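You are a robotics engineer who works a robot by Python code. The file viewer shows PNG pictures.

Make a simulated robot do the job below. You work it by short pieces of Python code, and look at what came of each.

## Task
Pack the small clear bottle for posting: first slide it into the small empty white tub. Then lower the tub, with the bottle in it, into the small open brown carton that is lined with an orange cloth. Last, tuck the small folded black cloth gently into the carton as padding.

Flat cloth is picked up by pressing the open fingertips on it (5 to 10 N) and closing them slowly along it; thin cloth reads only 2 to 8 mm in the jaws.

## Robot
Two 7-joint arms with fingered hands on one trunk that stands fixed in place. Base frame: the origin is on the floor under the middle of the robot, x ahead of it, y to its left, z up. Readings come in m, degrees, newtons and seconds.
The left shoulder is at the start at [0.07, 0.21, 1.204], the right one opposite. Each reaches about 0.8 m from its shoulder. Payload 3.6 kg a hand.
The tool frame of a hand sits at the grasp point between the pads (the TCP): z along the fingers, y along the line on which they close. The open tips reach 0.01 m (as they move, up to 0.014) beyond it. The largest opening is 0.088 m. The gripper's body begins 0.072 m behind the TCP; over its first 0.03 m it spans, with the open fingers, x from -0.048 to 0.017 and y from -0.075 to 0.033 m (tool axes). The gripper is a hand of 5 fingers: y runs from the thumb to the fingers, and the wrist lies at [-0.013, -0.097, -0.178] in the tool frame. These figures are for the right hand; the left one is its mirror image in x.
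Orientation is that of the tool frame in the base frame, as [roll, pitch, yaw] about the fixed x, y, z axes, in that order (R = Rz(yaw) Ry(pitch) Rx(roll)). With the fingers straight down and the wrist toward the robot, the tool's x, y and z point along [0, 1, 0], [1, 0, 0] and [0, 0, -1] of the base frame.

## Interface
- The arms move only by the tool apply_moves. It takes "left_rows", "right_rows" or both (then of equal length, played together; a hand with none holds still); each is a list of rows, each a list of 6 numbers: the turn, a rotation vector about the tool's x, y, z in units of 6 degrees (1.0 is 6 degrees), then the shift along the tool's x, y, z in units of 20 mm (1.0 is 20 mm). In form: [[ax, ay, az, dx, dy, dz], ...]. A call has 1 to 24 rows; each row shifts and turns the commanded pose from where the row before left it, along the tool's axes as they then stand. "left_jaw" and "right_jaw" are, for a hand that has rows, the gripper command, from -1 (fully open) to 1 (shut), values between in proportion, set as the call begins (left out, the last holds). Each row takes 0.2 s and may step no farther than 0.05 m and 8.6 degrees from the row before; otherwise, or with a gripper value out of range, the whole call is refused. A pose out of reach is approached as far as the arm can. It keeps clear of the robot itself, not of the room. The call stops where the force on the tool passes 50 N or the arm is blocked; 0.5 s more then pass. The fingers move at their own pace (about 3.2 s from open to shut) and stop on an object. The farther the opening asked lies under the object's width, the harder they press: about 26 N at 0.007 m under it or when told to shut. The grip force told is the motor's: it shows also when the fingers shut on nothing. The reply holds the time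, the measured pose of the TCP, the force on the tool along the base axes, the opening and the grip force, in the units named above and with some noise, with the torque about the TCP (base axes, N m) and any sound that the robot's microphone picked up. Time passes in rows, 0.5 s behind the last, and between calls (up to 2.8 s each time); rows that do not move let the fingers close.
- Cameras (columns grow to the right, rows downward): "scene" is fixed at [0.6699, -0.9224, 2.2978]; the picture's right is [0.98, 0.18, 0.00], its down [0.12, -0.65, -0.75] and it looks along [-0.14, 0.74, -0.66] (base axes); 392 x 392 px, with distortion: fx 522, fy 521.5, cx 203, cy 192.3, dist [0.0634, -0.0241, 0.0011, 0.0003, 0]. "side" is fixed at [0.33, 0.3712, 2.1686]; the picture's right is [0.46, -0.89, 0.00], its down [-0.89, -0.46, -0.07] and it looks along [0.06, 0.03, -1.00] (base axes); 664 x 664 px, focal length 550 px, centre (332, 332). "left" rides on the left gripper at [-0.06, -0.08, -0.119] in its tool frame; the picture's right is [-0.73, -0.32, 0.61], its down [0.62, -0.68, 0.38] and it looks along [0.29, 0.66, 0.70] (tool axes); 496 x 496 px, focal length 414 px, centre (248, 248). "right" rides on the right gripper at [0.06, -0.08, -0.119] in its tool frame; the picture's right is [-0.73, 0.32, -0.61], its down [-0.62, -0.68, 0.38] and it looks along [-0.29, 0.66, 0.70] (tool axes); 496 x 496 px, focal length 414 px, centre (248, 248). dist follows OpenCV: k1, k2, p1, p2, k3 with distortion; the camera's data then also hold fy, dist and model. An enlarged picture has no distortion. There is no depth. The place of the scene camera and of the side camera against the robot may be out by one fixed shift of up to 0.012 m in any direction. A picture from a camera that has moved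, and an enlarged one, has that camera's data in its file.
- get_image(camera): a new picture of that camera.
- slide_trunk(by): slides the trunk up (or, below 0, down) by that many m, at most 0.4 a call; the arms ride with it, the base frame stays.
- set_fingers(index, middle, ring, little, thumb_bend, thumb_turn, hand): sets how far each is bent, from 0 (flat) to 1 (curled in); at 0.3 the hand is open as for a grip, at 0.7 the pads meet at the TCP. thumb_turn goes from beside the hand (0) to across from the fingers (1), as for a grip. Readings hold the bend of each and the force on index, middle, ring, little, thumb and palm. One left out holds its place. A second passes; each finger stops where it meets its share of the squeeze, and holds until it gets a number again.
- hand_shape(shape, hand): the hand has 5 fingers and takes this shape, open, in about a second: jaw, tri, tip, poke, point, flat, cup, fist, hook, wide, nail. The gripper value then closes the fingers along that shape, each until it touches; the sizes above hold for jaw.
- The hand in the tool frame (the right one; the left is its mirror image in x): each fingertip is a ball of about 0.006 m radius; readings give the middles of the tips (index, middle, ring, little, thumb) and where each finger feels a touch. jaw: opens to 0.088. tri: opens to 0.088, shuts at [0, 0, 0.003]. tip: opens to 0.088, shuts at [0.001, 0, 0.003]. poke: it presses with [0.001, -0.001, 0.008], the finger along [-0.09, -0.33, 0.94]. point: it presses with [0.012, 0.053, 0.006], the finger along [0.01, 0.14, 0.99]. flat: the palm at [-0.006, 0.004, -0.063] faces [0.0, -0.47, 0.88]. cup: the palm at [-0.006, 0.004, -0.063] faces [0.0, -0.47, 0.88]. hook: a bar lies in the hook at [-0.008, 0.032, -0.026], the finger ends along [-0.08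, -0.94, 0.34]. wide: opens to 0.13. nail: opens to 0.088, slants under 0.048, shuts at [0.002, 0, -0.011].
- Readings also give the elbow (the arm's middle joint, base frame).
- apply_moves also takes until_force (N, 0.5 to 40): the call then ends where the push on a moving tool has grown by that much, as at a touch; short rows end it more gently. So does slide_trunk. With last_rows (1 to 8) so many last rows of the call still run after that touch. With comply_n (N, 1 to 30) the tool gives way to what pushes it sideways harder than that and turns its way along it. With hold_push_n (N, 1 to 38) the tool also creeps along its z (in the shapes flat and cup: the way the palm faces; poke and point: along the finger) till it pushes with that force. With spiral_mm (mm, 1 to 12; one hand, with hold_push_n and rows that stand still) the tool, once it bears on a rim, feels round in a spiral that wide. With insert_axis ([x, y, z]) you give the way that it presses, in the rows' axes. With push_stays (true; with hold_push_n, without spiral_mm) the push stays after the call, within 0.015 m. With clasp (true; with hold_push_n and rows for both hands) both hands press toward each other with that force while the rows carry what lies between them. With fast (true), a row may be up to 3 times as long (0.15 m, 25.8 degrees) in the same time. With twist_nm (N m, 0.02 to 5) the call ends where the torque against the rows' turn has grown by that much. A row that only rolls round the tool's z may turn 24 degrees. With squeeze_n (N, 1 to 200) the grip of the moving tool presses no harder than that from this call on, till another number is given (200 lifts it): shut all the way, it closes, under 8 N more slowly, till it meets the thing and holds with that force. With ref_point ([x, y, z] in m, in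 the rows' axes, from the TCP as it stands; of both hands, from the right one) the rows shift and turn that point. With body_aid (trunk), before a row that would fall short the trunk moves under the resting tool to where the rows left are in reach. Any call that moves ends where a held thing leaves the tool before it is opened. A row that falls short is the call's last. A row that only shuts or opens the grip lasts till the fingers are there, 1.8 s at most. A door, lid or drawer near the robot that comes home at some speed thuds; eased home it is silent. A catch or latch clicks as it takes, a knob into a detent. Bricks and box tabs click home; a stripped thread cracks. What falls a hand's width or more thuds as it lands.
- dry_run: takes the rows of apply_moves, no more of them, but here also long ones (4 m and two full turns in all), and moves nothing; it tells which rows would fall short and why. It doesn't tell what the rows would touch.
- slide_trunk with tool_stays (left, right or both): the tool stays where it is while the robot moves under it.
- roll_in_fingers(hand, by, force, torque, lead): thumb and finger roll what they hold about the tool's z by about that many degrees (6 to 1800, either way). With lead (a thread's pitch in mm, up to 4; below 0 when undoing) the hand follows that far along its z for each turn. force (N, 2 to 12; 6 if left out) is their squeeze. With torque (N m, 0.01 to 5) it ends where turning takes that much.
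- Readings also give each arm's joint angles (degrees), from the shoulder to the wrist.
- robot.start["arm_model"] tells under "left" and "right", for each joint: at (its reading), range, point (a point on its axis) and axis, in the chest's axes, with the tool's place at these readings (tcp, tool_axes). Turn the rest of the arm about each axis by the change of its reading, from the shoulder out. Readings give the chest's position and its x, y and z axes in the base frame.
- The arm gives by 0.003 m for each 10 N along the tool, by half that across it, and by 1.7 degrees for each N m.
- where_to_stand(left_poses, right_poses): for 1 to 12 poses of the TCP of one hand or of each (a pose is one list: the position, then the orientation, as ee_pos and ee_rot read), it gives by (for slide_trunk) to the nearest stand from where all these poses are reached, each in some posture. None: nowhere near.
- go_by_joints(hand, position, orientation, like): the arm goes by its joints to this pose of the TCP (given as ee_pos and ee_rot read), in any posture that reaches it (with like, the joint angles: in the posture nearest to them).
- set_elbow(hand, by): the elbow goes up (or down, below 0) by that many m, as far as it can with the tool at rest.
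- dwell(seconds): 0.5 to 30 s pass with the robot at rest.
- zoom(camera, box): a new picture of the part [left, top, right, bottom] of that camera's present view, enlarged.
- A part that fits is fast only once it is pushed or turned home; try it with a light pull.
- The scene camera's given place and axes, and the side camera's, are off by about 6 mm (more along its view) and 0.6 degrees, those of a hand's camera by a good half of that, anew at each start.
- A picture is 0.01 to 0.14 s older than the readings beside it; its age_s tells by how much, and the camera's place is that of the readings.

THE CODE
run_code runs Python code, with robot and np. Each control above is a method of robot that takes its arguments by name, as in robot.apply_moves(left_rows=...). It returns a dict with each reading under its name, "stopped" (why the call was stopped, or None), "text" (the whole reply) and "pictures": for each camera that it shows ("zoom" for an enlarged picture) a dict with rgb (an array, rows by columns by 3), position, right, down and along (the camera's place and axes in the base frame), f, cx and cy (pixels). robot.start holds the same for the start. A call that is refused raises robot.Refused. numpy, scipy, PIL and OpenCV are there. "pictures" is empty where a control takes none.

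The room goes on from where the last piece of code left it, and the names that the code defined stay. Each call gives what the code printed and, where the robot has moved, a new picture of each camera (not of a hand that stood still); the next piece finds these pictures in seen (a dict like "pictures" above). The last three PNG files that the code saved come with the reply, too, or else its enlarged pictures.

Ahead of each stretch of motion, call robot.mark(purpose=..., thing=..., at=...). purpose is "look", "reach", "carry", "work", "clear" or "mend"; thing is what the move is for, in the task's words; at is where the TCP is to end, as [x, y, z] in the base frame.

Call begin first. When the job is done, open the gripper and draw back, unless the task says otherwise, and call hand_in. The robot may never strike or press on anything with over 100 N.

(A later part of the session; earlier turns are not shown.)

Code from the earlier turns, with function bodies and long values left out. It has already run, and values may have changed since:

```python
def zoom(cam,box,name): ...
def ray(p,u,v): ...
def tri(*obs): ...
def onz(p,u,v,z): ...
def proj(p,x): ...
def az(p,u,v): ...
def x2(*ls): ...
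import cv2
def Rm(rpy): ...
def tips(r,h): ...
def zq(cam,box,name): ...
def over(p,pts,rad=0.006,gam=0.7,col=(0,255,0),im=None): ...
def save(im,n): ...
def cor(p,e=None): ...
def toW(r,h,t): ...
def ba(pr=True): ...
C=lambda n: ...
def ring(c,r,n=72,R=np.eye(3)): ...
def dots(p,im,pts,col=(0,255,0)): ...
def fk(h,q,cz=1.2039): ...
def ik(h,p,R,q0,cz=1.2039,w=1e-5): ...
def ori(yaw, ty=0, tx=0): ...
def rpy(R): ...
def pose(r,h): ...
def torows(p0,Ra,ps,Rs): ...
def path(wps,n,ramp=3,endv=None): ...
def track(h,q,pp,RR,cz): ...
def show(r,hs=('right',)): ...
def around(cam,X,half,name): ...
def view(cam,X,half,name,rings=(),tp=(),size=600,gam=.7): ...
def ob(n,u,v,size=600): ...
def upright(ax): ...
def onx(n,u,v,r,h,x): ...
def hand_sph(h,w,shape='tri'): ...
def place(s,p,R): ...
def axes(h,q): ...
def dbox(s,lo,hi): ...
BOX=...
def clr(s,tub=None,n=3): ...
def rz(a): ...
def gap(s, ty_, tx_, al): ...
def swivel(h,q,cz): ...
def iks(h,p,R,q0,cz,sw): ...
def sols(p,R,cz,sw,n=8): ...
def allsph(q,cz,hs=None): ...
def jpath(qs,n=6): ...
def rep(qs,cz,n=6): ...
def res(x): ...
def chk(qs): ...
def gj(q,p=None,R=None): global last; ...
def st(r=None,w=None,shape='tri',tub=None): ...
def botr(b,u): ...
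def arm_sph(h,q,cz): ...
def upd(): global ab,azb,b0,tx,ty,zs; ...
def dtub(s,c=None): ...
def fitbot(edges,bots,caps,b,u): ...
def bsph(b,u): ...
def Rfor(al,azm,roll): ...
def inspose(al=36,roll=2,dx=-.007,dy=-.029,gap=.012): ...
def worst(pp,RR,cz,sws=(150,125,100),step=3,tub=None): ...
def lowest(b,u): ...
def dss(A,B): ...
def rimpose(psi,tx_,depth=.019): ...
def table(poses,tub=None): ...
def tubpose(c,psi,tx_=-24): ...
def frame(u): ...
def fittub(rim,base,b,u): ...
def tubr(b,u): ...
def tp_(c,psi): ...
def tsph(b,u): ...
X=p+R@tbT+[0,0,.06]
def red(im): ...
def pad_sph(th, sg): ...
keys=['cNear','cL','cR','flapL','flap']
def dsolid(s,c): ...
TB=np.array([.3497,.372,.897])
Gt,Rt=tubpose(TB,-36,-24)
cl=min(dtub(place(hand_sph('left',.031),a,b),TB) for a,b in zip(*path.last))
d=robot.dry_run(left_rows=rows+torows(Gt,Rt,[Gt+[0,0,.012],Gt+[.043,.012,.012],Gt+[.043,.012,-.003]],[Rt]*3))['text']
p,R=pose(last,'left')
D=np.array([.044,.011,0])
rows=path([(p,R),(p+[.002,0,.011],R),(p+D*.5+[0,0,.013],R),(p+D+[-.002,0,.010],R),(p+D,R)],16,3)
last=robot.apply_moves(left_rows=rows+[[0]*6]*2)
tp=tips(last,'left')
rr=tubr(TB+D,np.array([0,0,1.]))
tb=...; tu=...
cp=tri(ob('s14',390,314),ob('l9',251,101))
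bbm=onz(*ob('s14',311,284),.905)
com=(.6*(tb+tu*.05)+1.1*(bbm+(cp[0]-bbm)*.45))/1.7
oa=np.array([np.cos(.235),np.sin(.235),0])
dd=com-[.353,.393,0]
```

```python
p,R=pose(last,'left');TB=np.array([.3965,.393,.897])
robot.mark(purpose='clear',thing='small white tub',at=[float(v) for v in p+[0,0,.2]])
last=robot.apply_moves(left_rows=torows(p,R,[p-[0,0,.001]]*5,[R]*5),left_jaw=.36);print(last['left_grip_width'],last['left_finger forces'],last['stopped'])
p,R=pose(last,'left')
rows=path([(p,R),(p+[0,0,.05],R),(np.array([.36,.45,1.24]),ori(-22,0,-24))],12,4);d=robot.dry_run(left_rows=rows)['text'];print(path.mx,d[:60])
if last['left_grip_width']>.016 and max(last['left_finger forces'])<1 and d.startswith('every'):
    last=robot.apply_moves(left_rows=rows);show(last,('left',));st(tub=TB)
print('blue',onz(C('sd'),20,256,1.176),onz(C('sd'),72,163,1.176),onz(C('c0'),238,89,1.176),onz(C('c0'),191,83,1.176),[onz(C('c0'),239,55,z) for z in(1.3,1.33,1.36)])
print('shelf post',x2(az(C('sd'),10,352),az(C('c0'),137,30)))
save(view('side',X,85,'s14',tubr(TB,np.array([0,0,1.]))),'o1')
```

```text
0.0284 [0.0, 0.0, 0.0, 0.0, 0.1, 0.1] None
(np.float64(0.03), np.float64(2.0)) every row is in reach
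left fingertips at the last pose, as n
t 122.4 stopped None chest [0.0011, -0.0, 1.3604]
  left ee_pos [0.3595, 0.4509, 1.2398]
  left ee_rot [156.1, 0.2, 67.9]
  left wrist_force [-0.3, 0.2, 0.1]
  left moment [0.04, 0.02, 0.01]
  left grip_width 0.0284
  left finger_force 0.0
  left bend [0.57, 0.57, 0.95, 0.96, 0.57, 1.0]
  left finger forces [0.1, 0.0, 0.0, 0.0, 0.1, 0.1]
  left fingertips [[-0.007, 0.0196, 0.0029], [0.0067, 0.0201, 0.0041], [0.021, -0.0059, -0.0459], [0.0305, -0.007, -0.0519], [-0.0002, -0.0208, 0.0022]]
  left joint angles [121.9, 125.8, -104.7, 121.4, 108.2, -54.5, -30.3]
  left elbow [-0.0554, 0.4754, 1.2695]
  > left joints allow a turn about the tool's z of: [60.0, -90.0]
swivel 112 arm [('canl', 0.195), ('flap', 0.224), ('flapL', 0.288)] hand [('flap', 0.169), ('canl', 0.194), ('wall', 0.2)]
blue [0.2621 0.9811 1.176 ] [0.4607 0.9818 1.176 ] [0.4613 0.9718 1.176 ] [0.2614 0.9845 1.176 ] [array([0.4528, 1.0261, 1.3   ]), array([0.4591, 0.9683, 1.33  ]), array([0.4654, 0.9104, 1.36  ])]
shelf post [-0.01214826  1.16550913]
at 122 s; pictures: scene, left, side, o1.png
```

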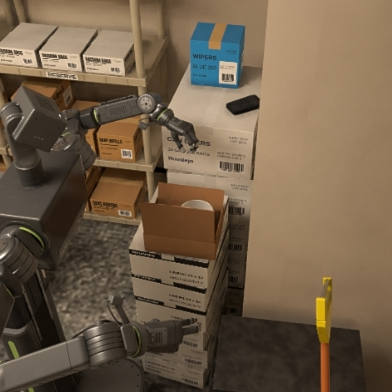

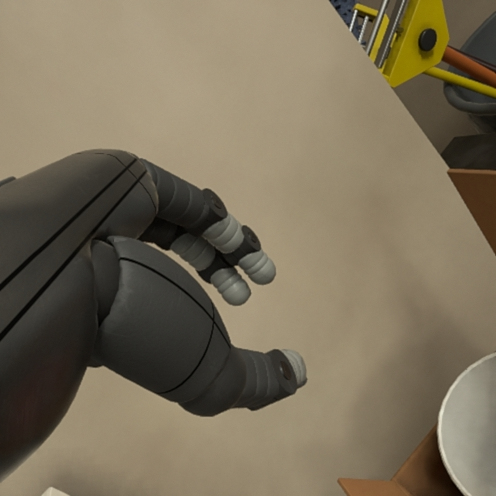

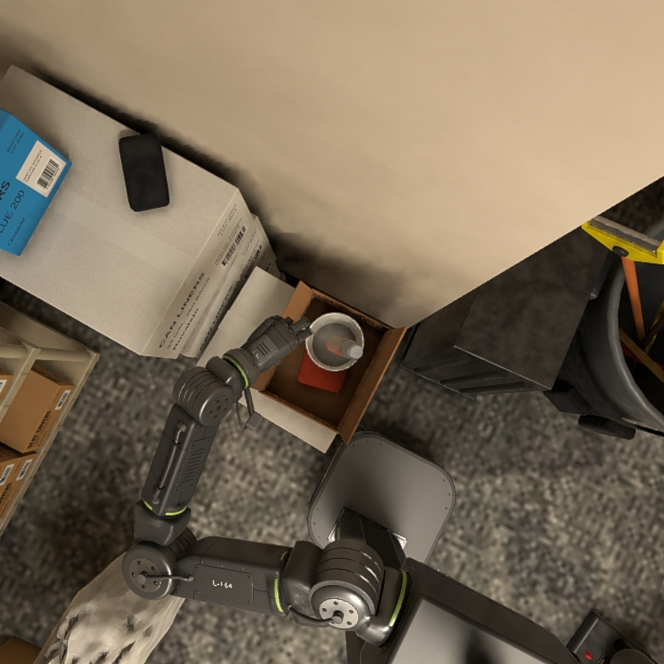

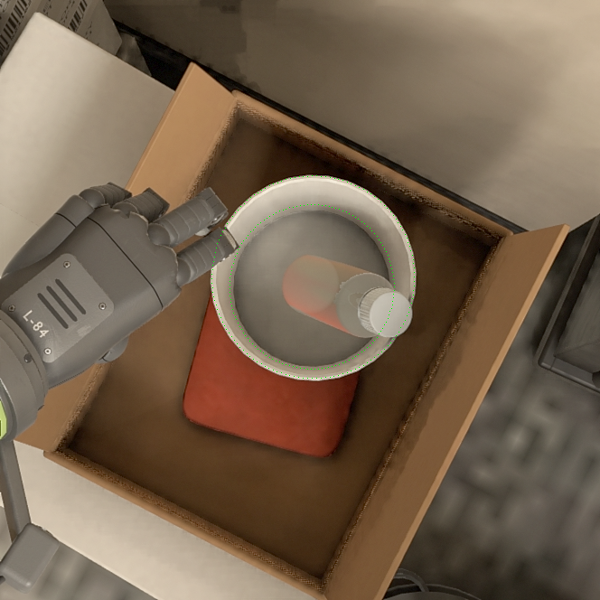

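```python
BOX['blue']=([.255,.97,1.17],[.465,1.2,1.335]);BOX['shelf']=([-1,1.12,0],[.05,1.7,2.2])
cz=last['chest position'][2];p,R=pose(last,'left');qn=np.array(last['left_joint angles'])
ac=np.array([np.cos(np.radians(38.4)),np.sin(np.radians(38.4)),0]);E0=np.array([.450,.805,1.176])
Rc=ori(122,-33,-2);Gc=E0+ac*.028+[0,0,.013];Pc=Gc+[0,0,.04]-ac*.012
print(np.linalg.norm(Gc+Rc@[.013,-.097,-.178]-[.072,.211,cz]),clr(place(hand_sph('left',.088),Gc,Rc),TB))
wp=[(p,R),(np.array([.41,.66,1.27]),ori(60,-12,-18)),(Pc,Rc)]
rows=path(wp,23,3);print(path.mx,worst(*path.last,cz,(180,150,120,90),2,TB),min(clr(place(hand_sph('left',.088),a,b),TB)[0][1] for a,b in zip(*path.last)))
print(robot.dry_run(left_rows=rows+torows(Pc,Rc,[Gc],[Rc]))['text'][:250])
for sw in(120,150):
    qc,e=iks('left',Pc,Rc,np.array([80,55,-60,40,60,-30,-40.]),cz,sw);print(sw,qc.round(),e,chk([qn,qc]))
```

```text
0.594046194679252 [('canl', 0.001), ('wall', 0.074), ('blue', 0.095)]
(np.float64(0.02), np.float64(7.0)) [(180, ('flap', 0.106), 81, np.float64(0.007)), (150, ('wall', 0.123), 81, np.float64(0.004)), (120, ('wall', 0.124), 77, np.float64(0.001)), (90, ('wall', 0.125), 68, np.float64(0.0))] 0.041
every row is in reach
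left fingertips at the last pose, as now bent (base frame): [[0.468, 0.842, 1.193], [0.459, 0.836, 1.184], [0.441, 0.792, 1.218], [0.432, 0.785, 1.218], [0.486, 0.805, 1.188]]
120 [ 69.  67. -41.  38.  22. -70. 102.] 4.745691967446477e-11 [(0.0, 0.11, ('canl', 0.041))]
150 [ 61.  58.  -6.  38.  -3. -72.  92.] 1.757918207578369e-09 [(0.0, 0.222, ('canl', 0.041))]
at 122 s; pictures: scene, side
```

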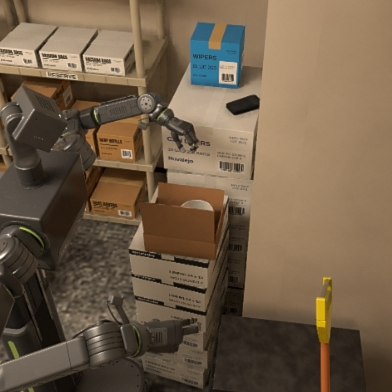

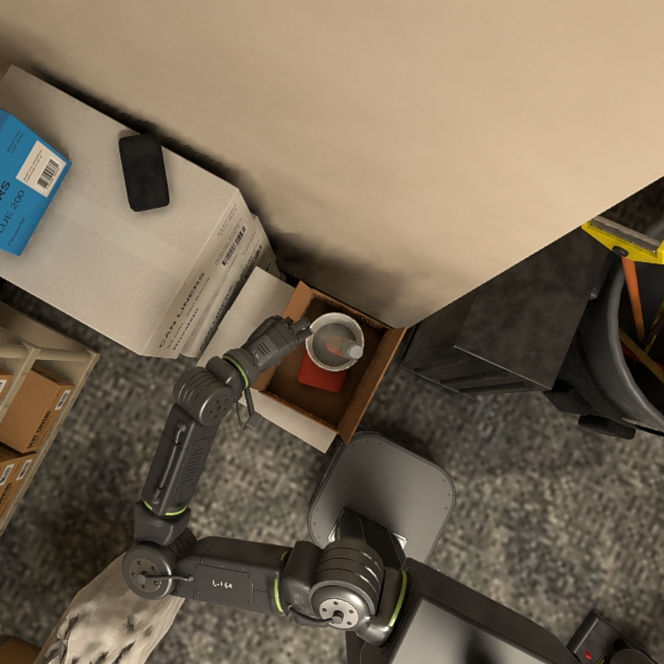

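```python
robot.mark(purpose='reach',thing='small folded black cloth',at=[float(v) for v in Gc])
last=robot.apply_moves(left_rows=rows,left_jaw=-1);show(last,('left',));st(tub=TB)
nc=np.cross([0,0,1],ac)
def padr(E,a,w=.075,L=.142,hs=(0,.01,.02)):
    n=np.cross([0,0,1],a);cs=[E-n*w/2,E+n*w/2,E+a*L+n*w/2,E+a*L-n*w/2]
    return [np.linspace(cs[i],cs[(i+1)%4],40)+[0,0,h] for i in range(4) for h in hs]
tp=tips(last,'left');Xc=E0+ac*.05+[0,0,.015];rr=padr(E0,ac,hs=(0,.018))
save(np.hstack([view('left',Xc,200,'l12',rr,tp,gam=.5),view('scene',Xc,28,'c20',rr,tp,gam=.5),view('side',Xc,60,'s18',rr,tp,gam=.5)]),'o1')
```

```text
t 127.5 stopped None chest [0.003, 0.0009, 1.3613]
  left ee_pos [0.4629, 0.8147, 1.2322]
  left ee_rot [178.1, 33.3, -148.4]
  left wrist_force [0.0, -0.2, 0.0]
  left moment [-0.01, 0.0, -0.01]
  left grip_width 0.0858
  left finger_force 0.0
  left bend [0.3, 0.3, 0.95, 0.96, 0.32, 0.97]
  left finger forces [0.0, 0.0, 0.0, 0.0, 0.1, 0.1]
  left fingertips [[-0.0063, 0.0497, 0.0018], [0.0072, 0.0501, 0.0034], [0.021, -0.0059, -0.0459], [0.0305, -0.007, -0.0519], [-0.0001, -0.0503, 0.0006]]
  left joint angles [102.7, 72.1, -109.6, 41.5, 53.5, -63.4, 114.4]
  left elbow [0.1913, 0.4918, 1.3786]
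  > left joints allow a turn about the tool's z of: [70.0, -10.0]
swivel 82 arm [('wall', 0.127), ('canl', 0.147), ('flap', 0.209)] hand [('canl', 0.044), ('wall', 0.084), ('blue', 0.104)]
at 127 s; pictures: scene, left, side, o1.png
```

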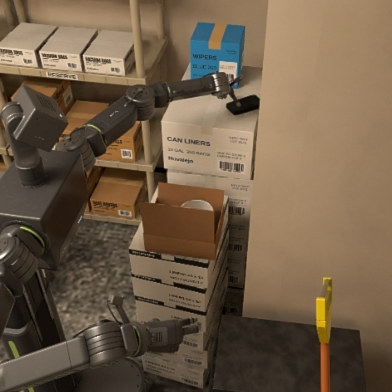

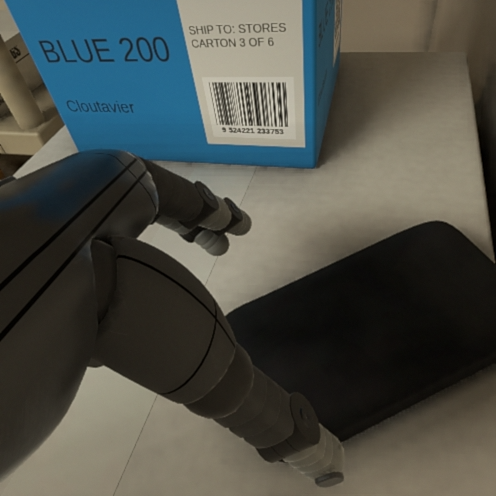

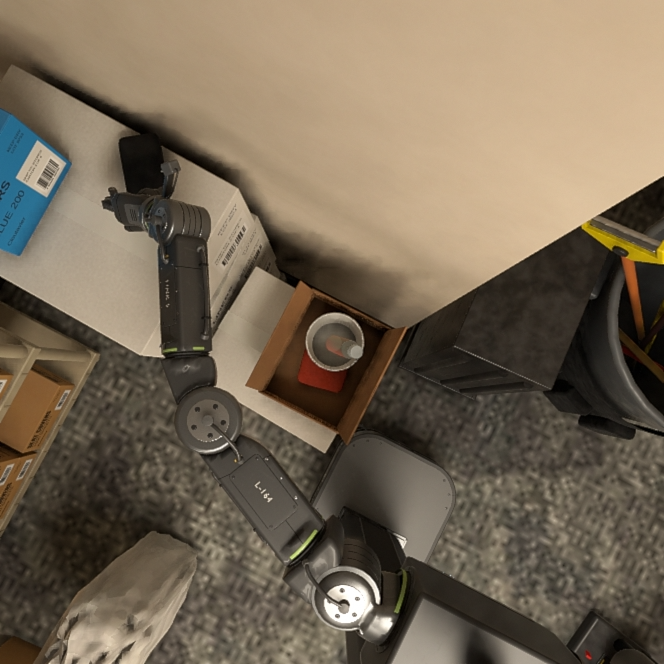

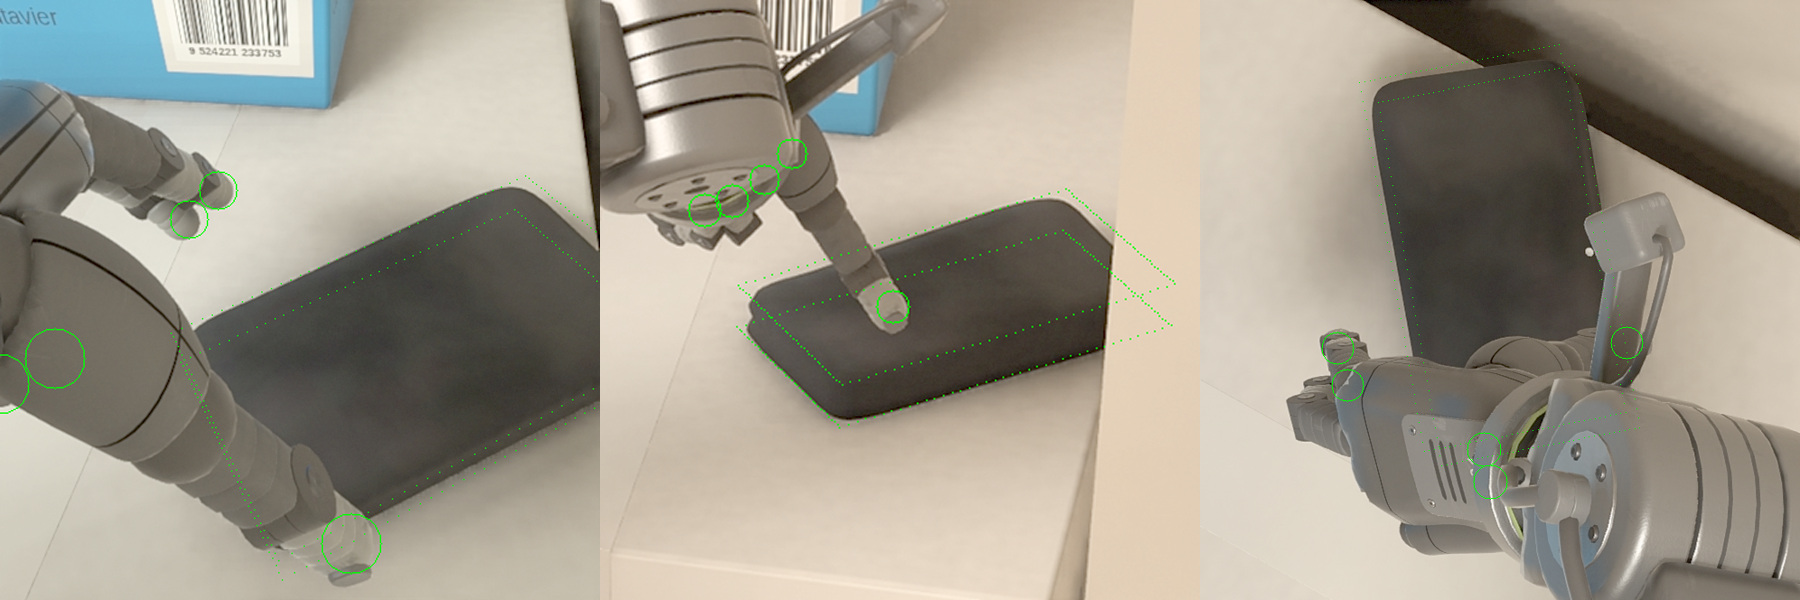

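```python
print('box top',tri(ob('l12',332,107),ob('c20',277,135)))
p,R=pose(last,'left')
rows=path([(p,R),(Gc+[0,0,.02],Rc),(Gc+[0,0,-.004],Rc)],14,3);print(robot.dry_run(left_rows=rows)['text'][:60])
last=robot.apply_moves(left_rows=rows,until_force=2);show(last,('left',));st(tub=TB)
tp=tips(last,'left');print([(round(float((t-E0)@ac),3),round(float((t-E0)@nc),3),round(float(t[2]),4)) for t in tp])
save(np.hstack([view('left',Xc,200,'l12',[],tp,gam=.5),view('scene',Xc,28,'c20',[],tp,gam=.5),view('side',Xc,60,'s18',[],tp,gam=.5)]),'o1')
```

```text
box top (array([0.4576, 0.9961, 1.1653]), [0.0003, 0.0003])
every row is in reach
left fingertips at the last pose, as n
t 130.8 stopped stopped in row 14 (left hand): the force on the tool changed by as much as was asked; the commanded pose now lies on the row's line, as far along as the tool got chest [0.003, 0.001, 1.3613]
  left ee_pos [0.4715, 0.8223, 1.1866]
  left ee_rot [178.1, 33.2, -147.7]
  left wrist_force [0.2, 0.3, 0.1]
  left moment [0.03, 0.01, 0.04]
  left grip_width 0.0858
  left finger_force 0.1
  left bend [0.3, 0.3, 0.95, 0.96, 0.32, 0.97]
  left finger forces [0.1, 0.7, 0.0, 0.1, 0.1, 0.0]
  left fingertips [[-0.0063, 0.0497, 0.0018], [0.0071, 0.0498, 0.0029], [0.021, -0.0059, -0.0459], [0.0305, -0.007, -0.0519], [-0.0001, -0.0503, 0.0006]]
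  left joint angles [91.0, 64.9, -107.3, 27.4, 60.0, -55.3, 113.0]
  left elbow [0.2261, 0.4773, 1.3567]
  > left_touch: [-, [0.0098, 0.052, 0.0105], -, -, -]
  > left joints allow a turn about the tool's z of: [70.0, 0.0]
  > stopped in row 14 (left hand): the force on the tool changed by as much as was asked; the commanded pose now lies on the row's line, as far along as the tool got
swivel 74 arm [('canl', 0.101), ('wall', 0.116), ('flap', 0.194)] hand [('canl', -0.001), ('wall', 0.074), ('blue', 0.096)]
[(0.038, 0.049, 1.1899), (0.028, 0.05, 1.1817), (-0.016, -0.003, 1.2133), (-0.027, -0.003, 1.2131), (0.024, -0.05, 1.1848)]
at 131 s; pictures: scene, left, side, o1.png
```

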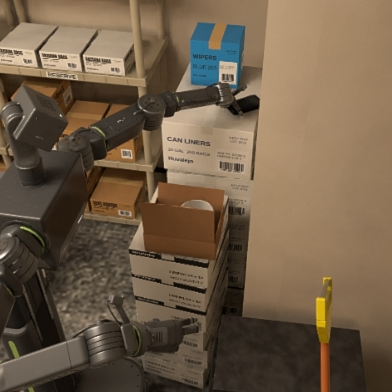

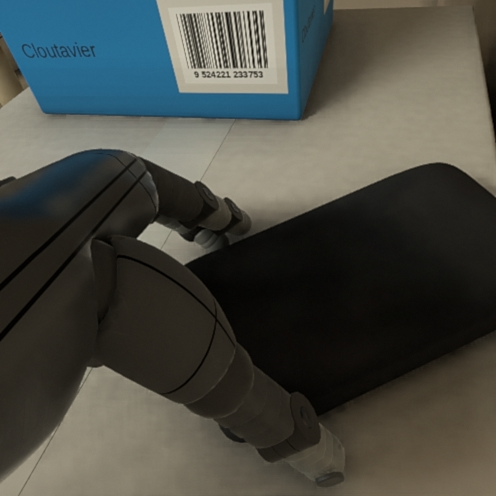

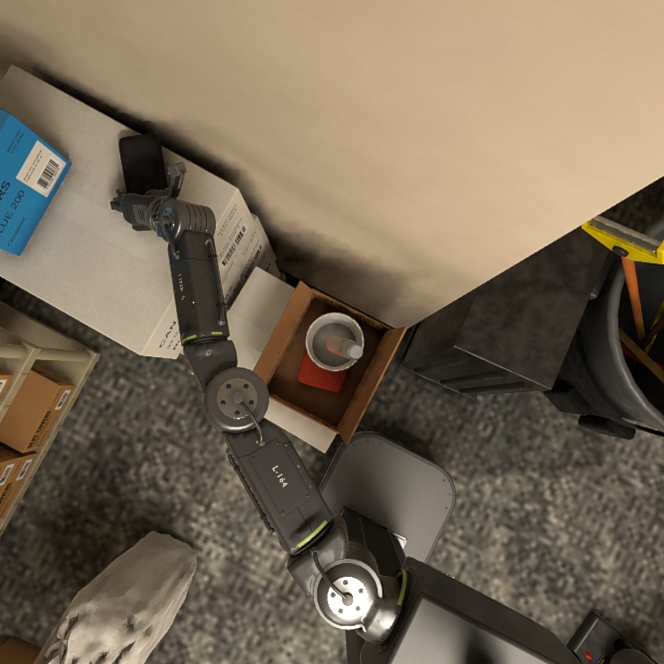

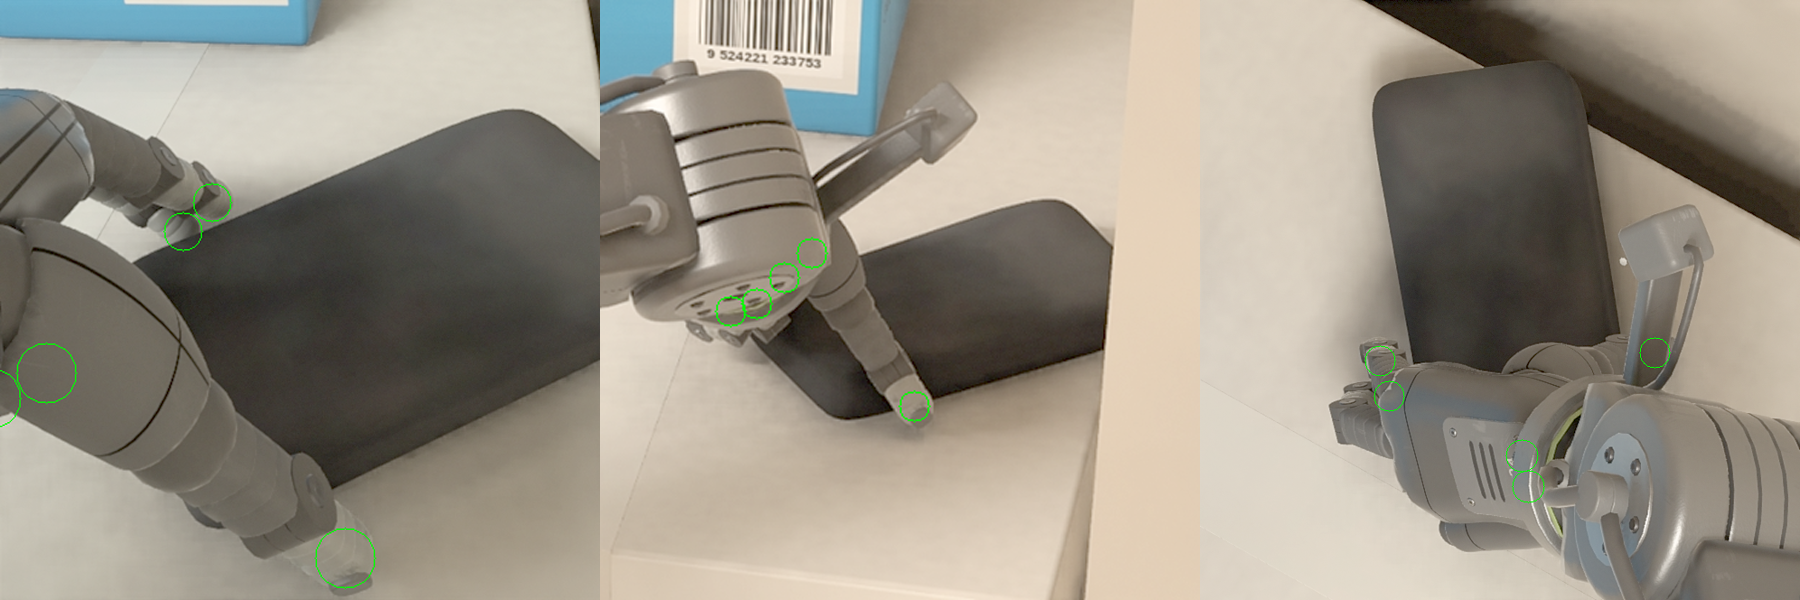

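```python
last=robot.apply_moves(left_rows=[[0]*6]*3,left_jaw=1,squeeze_n=7);show(last,('left',))
tp=tips(last,'left');print([(round(float((t-E0)@ac),3),round(float((t-E0)@nc),3),round(float(t[2]),4)) for t in tp])
save(np.hstack([view('left',Xc,200,'l12',[],tp,gam=.5),view('scene',Xc,28,'c20',[],tp,gam=.5),view('side',Xc,60,'s18',[],tp,gam=.5)]),'o1')
```

```text
t 132.7 stopped None chest [0.0027, 0.0005, 1.3613]
  left ee_pos [0.472, 0.822, 1.1876]
  left ee_rot [177.9, 33.3, -147.8]
  left wrist_force [-1.0, -0.3, 0.3]
  left moment [0.06, 0.05, 0.04]
  left grip_width 0.0749
  left finger_force 6.8
  left bend [0.38, 0.4, 1.0, 1.0, 0.34, 0.98]
  left finger forces [2.6, 4.0, 0.0, 0.1, 3.7, 0.1]
  left fingertips [[-0.0074, 0.0401, 0.0047], [0.0068, 0.0391, 0.0038], [0.0203, -0.0054, -0.0521], [0.031, -0.0055, -0.0581], [0.0004, -0.041, 0.0047]]
  left joint angles [91.2, 65.1, -107.3, 27.9, 59.8, -55.5, 113.3]
  left elbow [0.2224, 0.4771, 1.3556]
  > left_mean force: [-0.09, 0.02, 1.31]
  > left_touch: [[-0.0075, 0.036, 0.0011], [0.0095, 0.0378, 0.0082], -, -, [-0.0005, -0.0337, -0.0098]]
  > right_mean force: [0.13, 0.09, -0.09]
  > left joints allow a turn about the tool's z of: [70.0, 0.0]
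[(0.04, 0.039, 1.189), (0.028, 0.039, 1.1819), (-0.018, -0.003, 1.2198), (-0.03, -0.002, 1.2189), (0.026, -0.041, 1.1822)]
at 133 s; pictures: scene, left, side, o1.png
```

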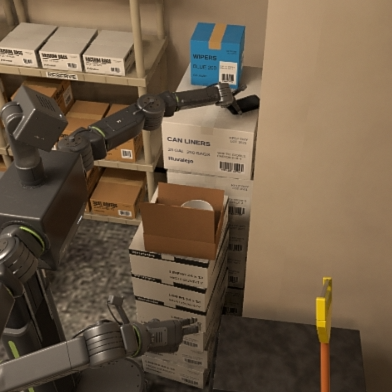

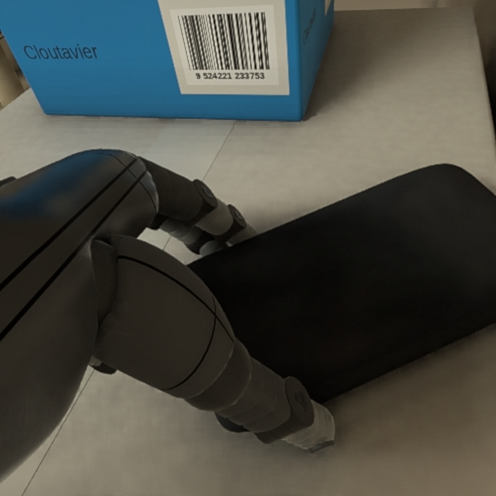

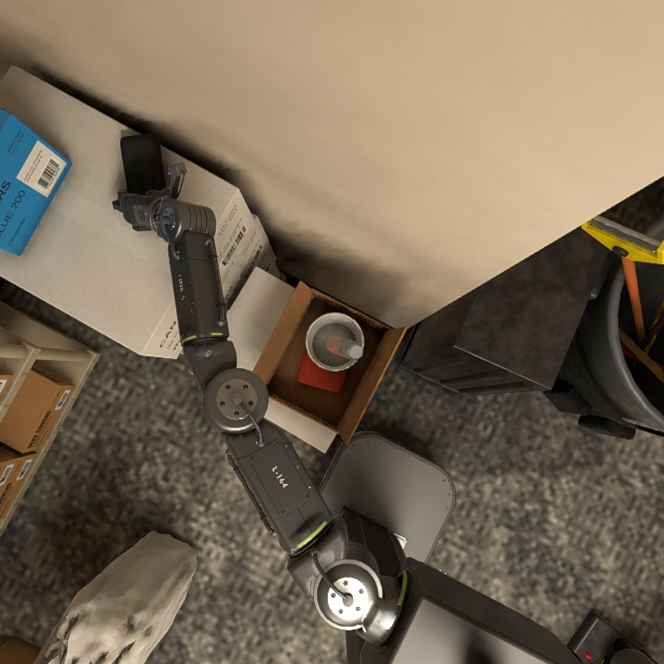

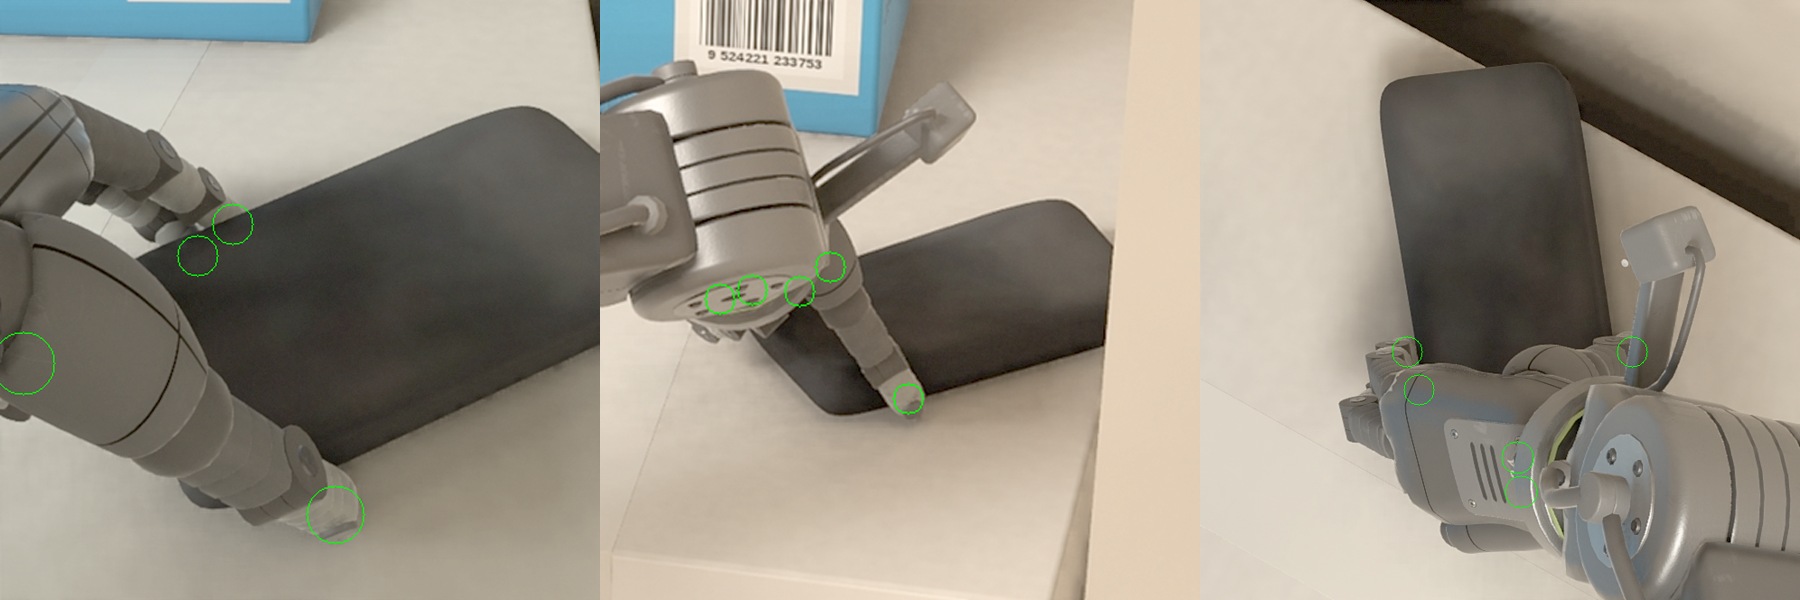

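```python
p,R=pose(last,'left');Pg,Rgc=p.copy(),R.copy()
robot.mark(purpose='carry',thing='small folded black cloth',at=[0.29,0.43,0.91])
rows=path([(p,R),(p+[0,0,.01],R),(p+[-.008,-.01,.032],R)],7,3)
last=robot.apply_moves(left_rows=rows,squeeze_n=9);show(last,('left',))
tp=tips(last,'left');Xc2=Xc+[-.008,-.01,.03]
save(np.hstack([view('left',Xc2,200,'l12',[],tp,gam=.5),view('scene',Xc2,28,'c20',[],tp,gam=.5),view('side',Xc2,60,'s18',[],tp,gam=.5)]),'o1')
```

```text
t 134.7 stopped None chest [0.0032, 0.001, 1.3613]
  left ee_pos [0.4655, 0.8121, 1.2191]
  left ee_rot [178.0, 33.1, -147.7]
  left wrist_force [-0.2, -0.4, 0.0]
  left moment [0.01, 0.01, 0.01]
  left grip_width 0.0612
  left finger_force 9.1
  left bend [0.44, 0.45, 1.0, 1.0, 0.41, 0.99]
  left finger forces [3.5, 2.6, 0.1, 0.0, 6.3, 0.0]
  left fingertips [[-0.0074, 0.0346, 0.0032], [0.0071, 0.0341, 0.0031], [0.0204, -0.0035, -0.0547], [0.0306, -0.0037, -0.0597], [-0.0013, -0.0371, 0.003]]
  left joint angles [99.1, 71.4, -107.3, 40.8, 52.9, -63.1, 115.9]
  left elbow [0.1936, 0.4894, 1.372]
  > left_touch: [[-0.0068, 0.0303, 0.0032], [0.0071, 0.0302, 0.0026], -, -, [-0.0002, -0.0318, 0.0031]]
  > left joints allow a turn about the tool's z of: [70.0, -10.0]
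at 135 s; pictures: scene, left, side, o1.png
```

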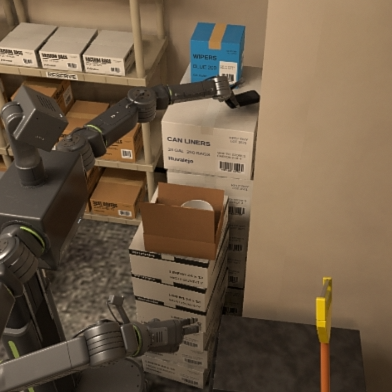

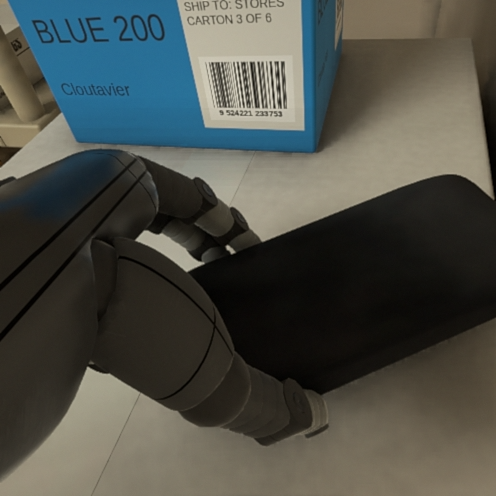

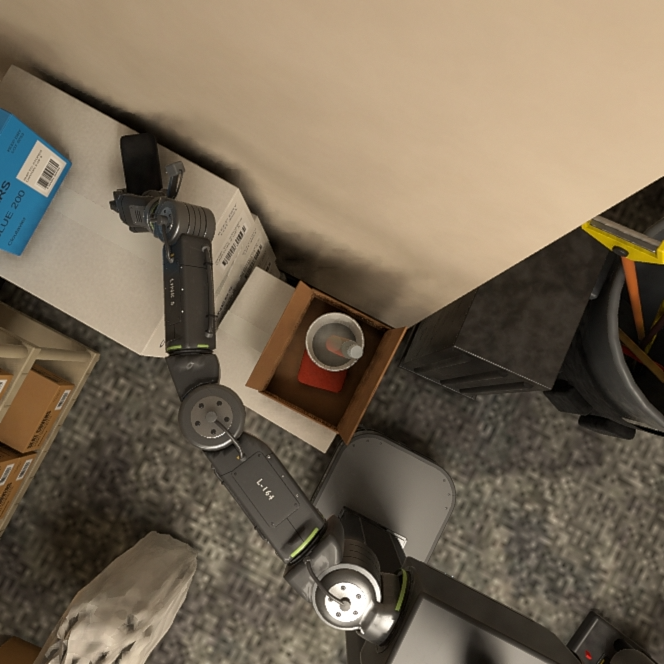

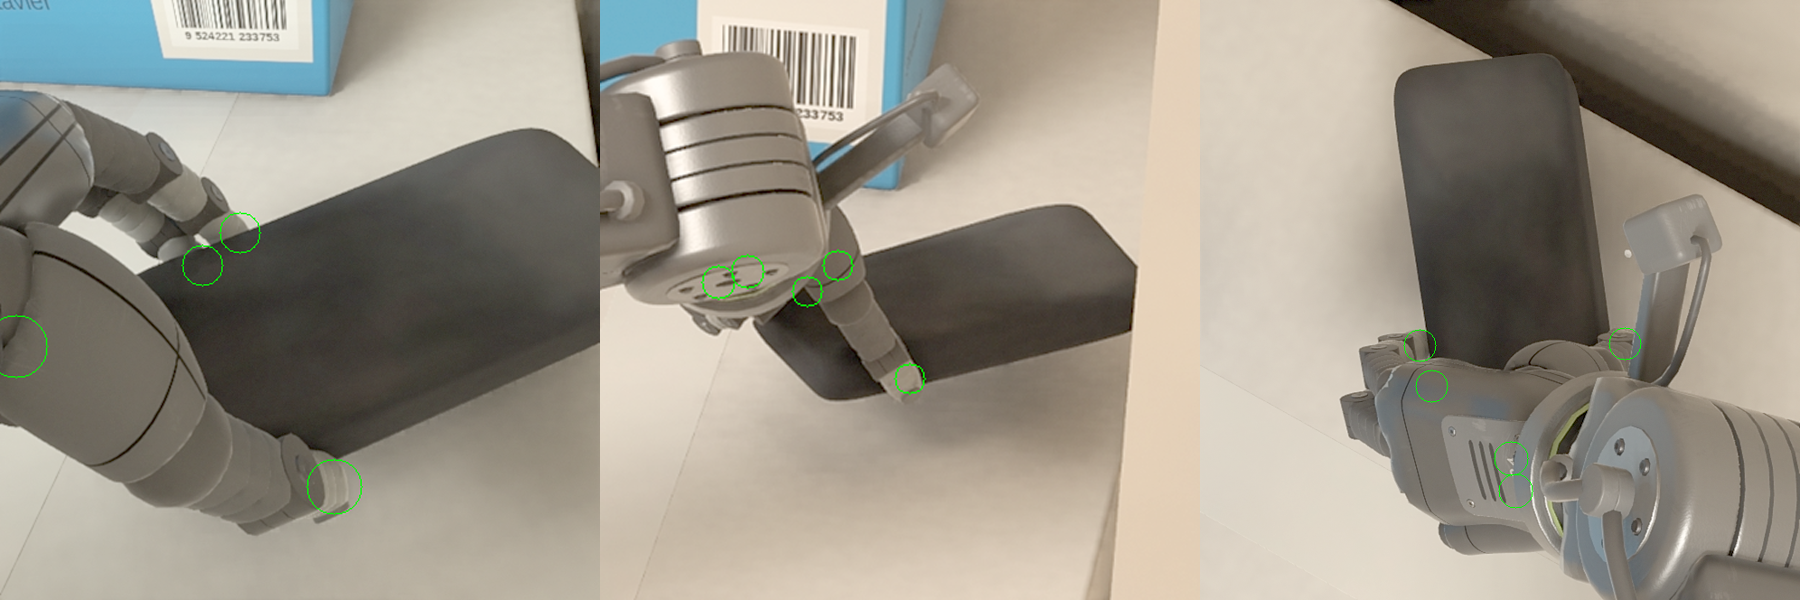

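```python
def co(x):return np.array([(x-E0)@ac,(x-E0)@nc,x[2]]).round(4)
for nm,o in (('farL',[ob('l12',538,130),ob('c20',470,206),ob('s18',199,78)]),('farR top',[ob('c20',538,268),ob('s18',358,60)])):
    x,e=tri(*o);print(nm,co(x),e)
print([co(t) for t in tp[[0,1,4]]])
a=zq('left',[180,150,496,466],'l13');b=zq('scene',[222,80,264,122],'c21');c=zq('side',[110,122,190,202],'s19')
def enh(p,size=640):
    im=np.clip(p['rgb']/70.,0,1)**.8*255;return cv2.resize(im.astype(np.uint8),(size,size),interpolation=cv2.INTER_CUBIC)
save(np.hstack([enh(a),enh(b),enh(c)]),'o1')
```

```text
farL [0.1229 0.0205 1.2235] [0.001, 0.0011, 0.002]
farR top [ 0.1142 -0.0391  1.2326] [0.0016, 0.0016]
[array([0.0275, 0.0297, 1.2215]), array([0.0153, 0.0305, 1.2136]), array([ 0.016 , -0.0412,  1.2162])]
at 135 s; pictures: o1.png
```

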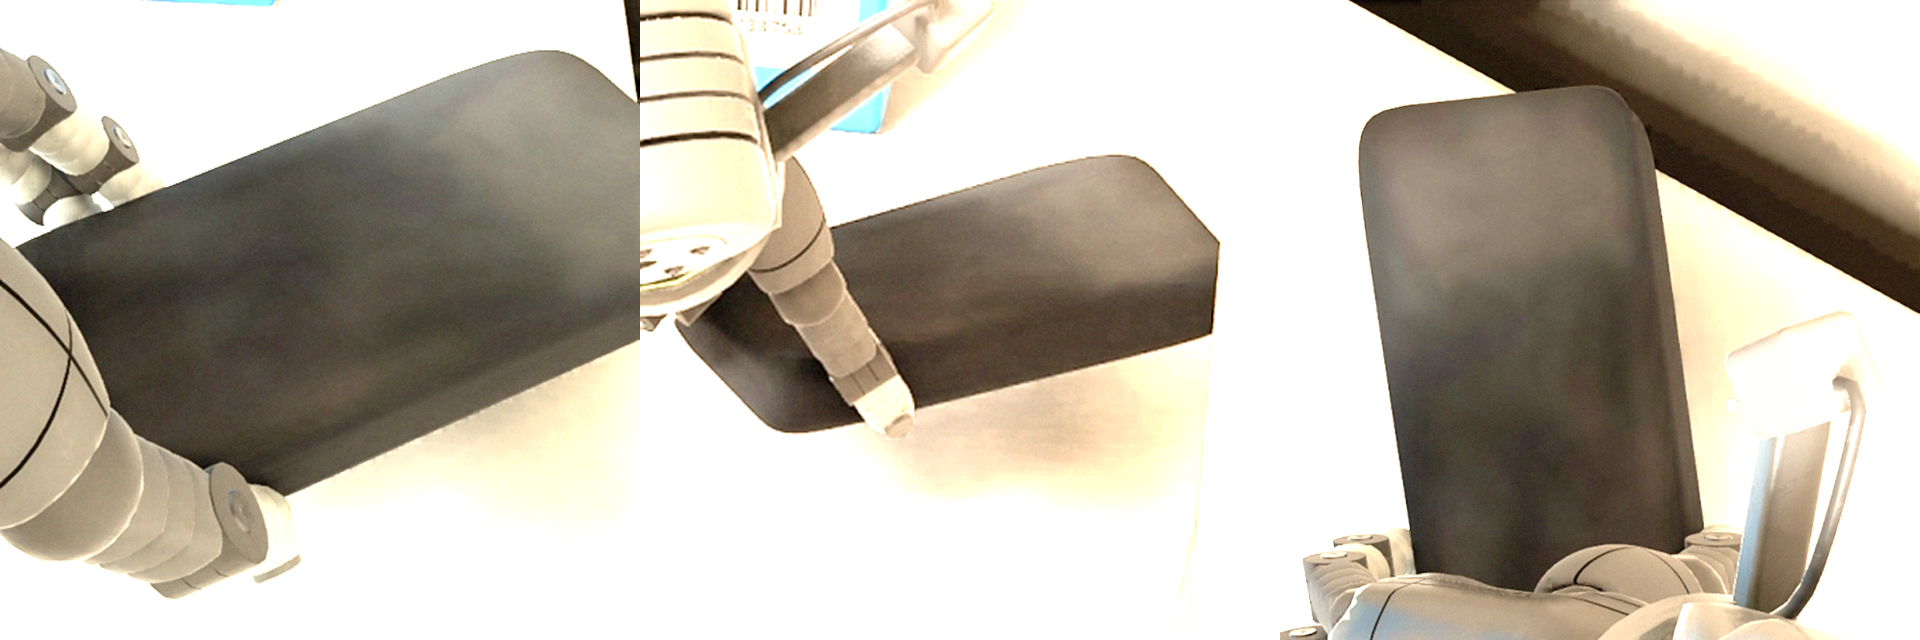

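```python
a2=rz(-1.3)@ac;n2=np.cross([0,0,1],a2);g0=np.r_[Pg[:2],1.1845]-n2*.001
def padT(w):return np.array([np.r_[Rgc.T@(g0+a2*(s_-.029)+n2*w_-Pg),.01] for s_ in np.linspace(.01,.132,12) for w_ in(-w/2+.01,0,w/2-.01)])
H=hand_sph('left',.082);PS=padT(.075)
for ph in(8,12,15,18,21):
    best=(-9,)
    for ps in(-12,-8,-4,0):
        for tx_ in(-8,-4,0,4):
            R_=ori(ps,-ph,tx_);A=np.vstack([place(H,np.zeros(3),R_),place(PS,np.zeros(3),R_)])
            for x in np.arange(.28,.305,.002):
                for y in np.arange(.405,.432,.002):
                    B_=A+[x,y,.908,0];c_=min([dsolid(B_,TB)]+[dbox(B_,*BOX[k]) for k in keys])
                    if c_>best[0]:best=(round(float(c_),4),ps,ph,tx_,round(float(x),3),round(float(y),3))
    print(best)
```

```text
(0.0042, 0, 8, -8, 0.288, 0.425)
(0.0034, 0, 12, -4, 0.286, 0.417)
(0.0025, 0, 15, -8, 0.286, 0.413)
(0.0019, 0, 18, -8, 0.286, 0.409)
(-0.0017, 0, 21, -8, 0.282, 0.409)
at 135 s; pictures: none, as the robot has not moved
```

```python
Rp=ori(0,-14,-7);Pp=np.array([.2865,.415,.909]);p,R=pose(last,'left')
H1=hand_sph('left',.061);PS1=padT(.066)
wp=[(p,R),(np.array([.41,.70,1.26]),ori(80,-24,-8)),(np.array([.33,.53,1.22]),ori(25,-16,-8)),(Pp+[-.001,.012,.20],Rp)]
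def pathclr():
    o=[]
    for a,b in zip(*path.last):
        A=np.vstack([place(H1,a,b),place(PS1,a,b)]);o.append(min(clr(A,TB)[0],('solid',round(float(dsolid(A,TB)),3)),key=lambda t:t[1]))
    return o
rows=path(wp,24,3);print(path.mx,pathclr(),worst(*path.last,cz,(150,120,90,60),3,TB))
rows2=path([wp[-1],(Pp+[0,.002,.1],Rp),(Pp,Rp)],8,1);print(pathclr(),worst(*path.last,cz,(150,120,90,60),2,TB))
d=robot.dry_run(left_rows=path(wp,16,1)+rows2)['text'];print(d[:300])
```

```text
(np.float64(0.033), np.float64(5.9)) [('wall', 0.027), ('wall', 0.029), ('wall', 0.034), ('wall', 0.04), ('wall', 0.047), ('canl', 0.054), ('canl', 0.055), ('canl', 0.053), ('canl', 0.054), ('canl', 0.054), ('canl', 0.059), ('canl', 0.068), ('canl', 0.07), ('canl', 0.075), ('canl', 0.085), ('canl', 0.095), ('canl', 0.108), ('canl', 0.117), ('flap', 0.102), ('flap', 0.077), ('flap', 0.056), ('flap', 0.038), ('flap', 0.027), ('flap', 0.022)] [(150, ('canl', 0.127), 81, np.float64(0.002)), (120, ('canl', 0.14), 78, np.float64(0.0)), (90, ('canl', 0.152), 67, np.float64(0.0)), (60, ('canl', 0.153), 61, np.float64(0.002))]
[('flap', 0.019), ('flap', 0.016), ('solid', 0.013), ('tub', 0.008), ('tub', 0.007), ('tub', 0.008), ('stack', -0.006), ('stack', -0.025)] [(150, ('flapL', 0.045), 57, np.float64(0.029)), (120, ('flapL', 0.045), 57, np.float64(0.029)), (90, ('flapL', 0.045), 44, np.float64(0.029)), (60, ('flapL', 0.031), 24, np.float64(0.003))]
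every row is in reach
left fingertips at the last pose, as now bent (base frame): [[0.319, 0.408, 0.913], [0.319, 0.422, 0.909], [0.275, 0.448, 0.957], [0.274, 0.459, 0.959], [0.249, 0.412, 0.903]]
at 135 s; pictures: scene, side
```

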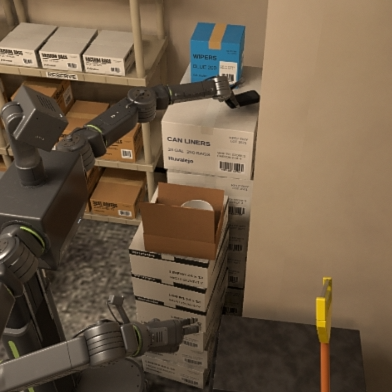

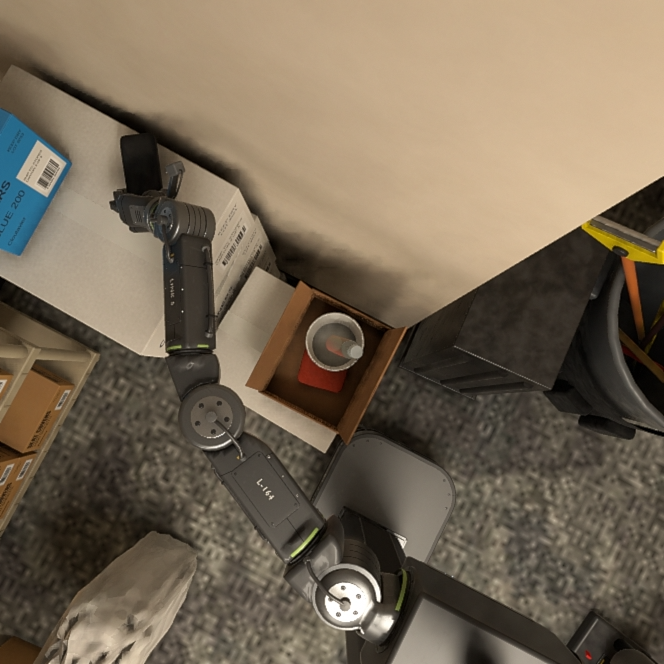

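```python
on=np.cross([0,0,1],oa)
def support(s):
    d=s[:,:3]-[.353,.393,0];ins=(np.abs(d@oa)<.064)&(np.abs(d@on)<.054)
    return np.where(ins,.897,.885)
res_=[]
for ph in(14,17,20,22,24,26,28,30):
    best=(-9,)
    for ps in(-8,-4,0,4):
        for tx_ in(-12,-8,-4):
            R_=ori(ps,-ph,tx_);A=np.vstack([place(H,np.zeros(3),R_),place(PS,np.zeros(3),R_)])
            for x in np.arange(.278,.296,.002):
                for y in np.arange(.402,.426,.002):
                    B_=A+[x,y,0,0];z=(support(B_)+B_[:,3]-B_[:,2]).max();B_[:,2]+=z
                    c_=min([dsolid(B_,TB)]+[dbox(B_,*BOX[k]) for k in keys])
                    if c_>best[0]:best=(round(float(c_),4),ps,ph,tx_,round(float(x),3),round(float(y),3),round(float(z),3))
    print(best)
```

```text
(0.0035, 4, 14, -12, 0.288, 0.424, 0.942)
(0.0032, 4, 17, -12, 0.288, 0.422, 0.934)
(0.0024, 4, 20, -12, 0.288, 0.418, 0.929)
(0.0013, 4, 22, -12, 0.286, 0.416, 0.926)
(0.0004, 4, 24, -12, 0.286, 0.414, 0.922)
(-0.0023, 4, 26, -12, 0.288, 0.412, 0.919)
(-0.0039, 4, 28, -12, 0.282, 0.412, 0.916)
(-0.0067, 4, 30, -8, 0.282, 0.41, 0.911)
at 135 s; pictures: none, as the robot has not moved
```

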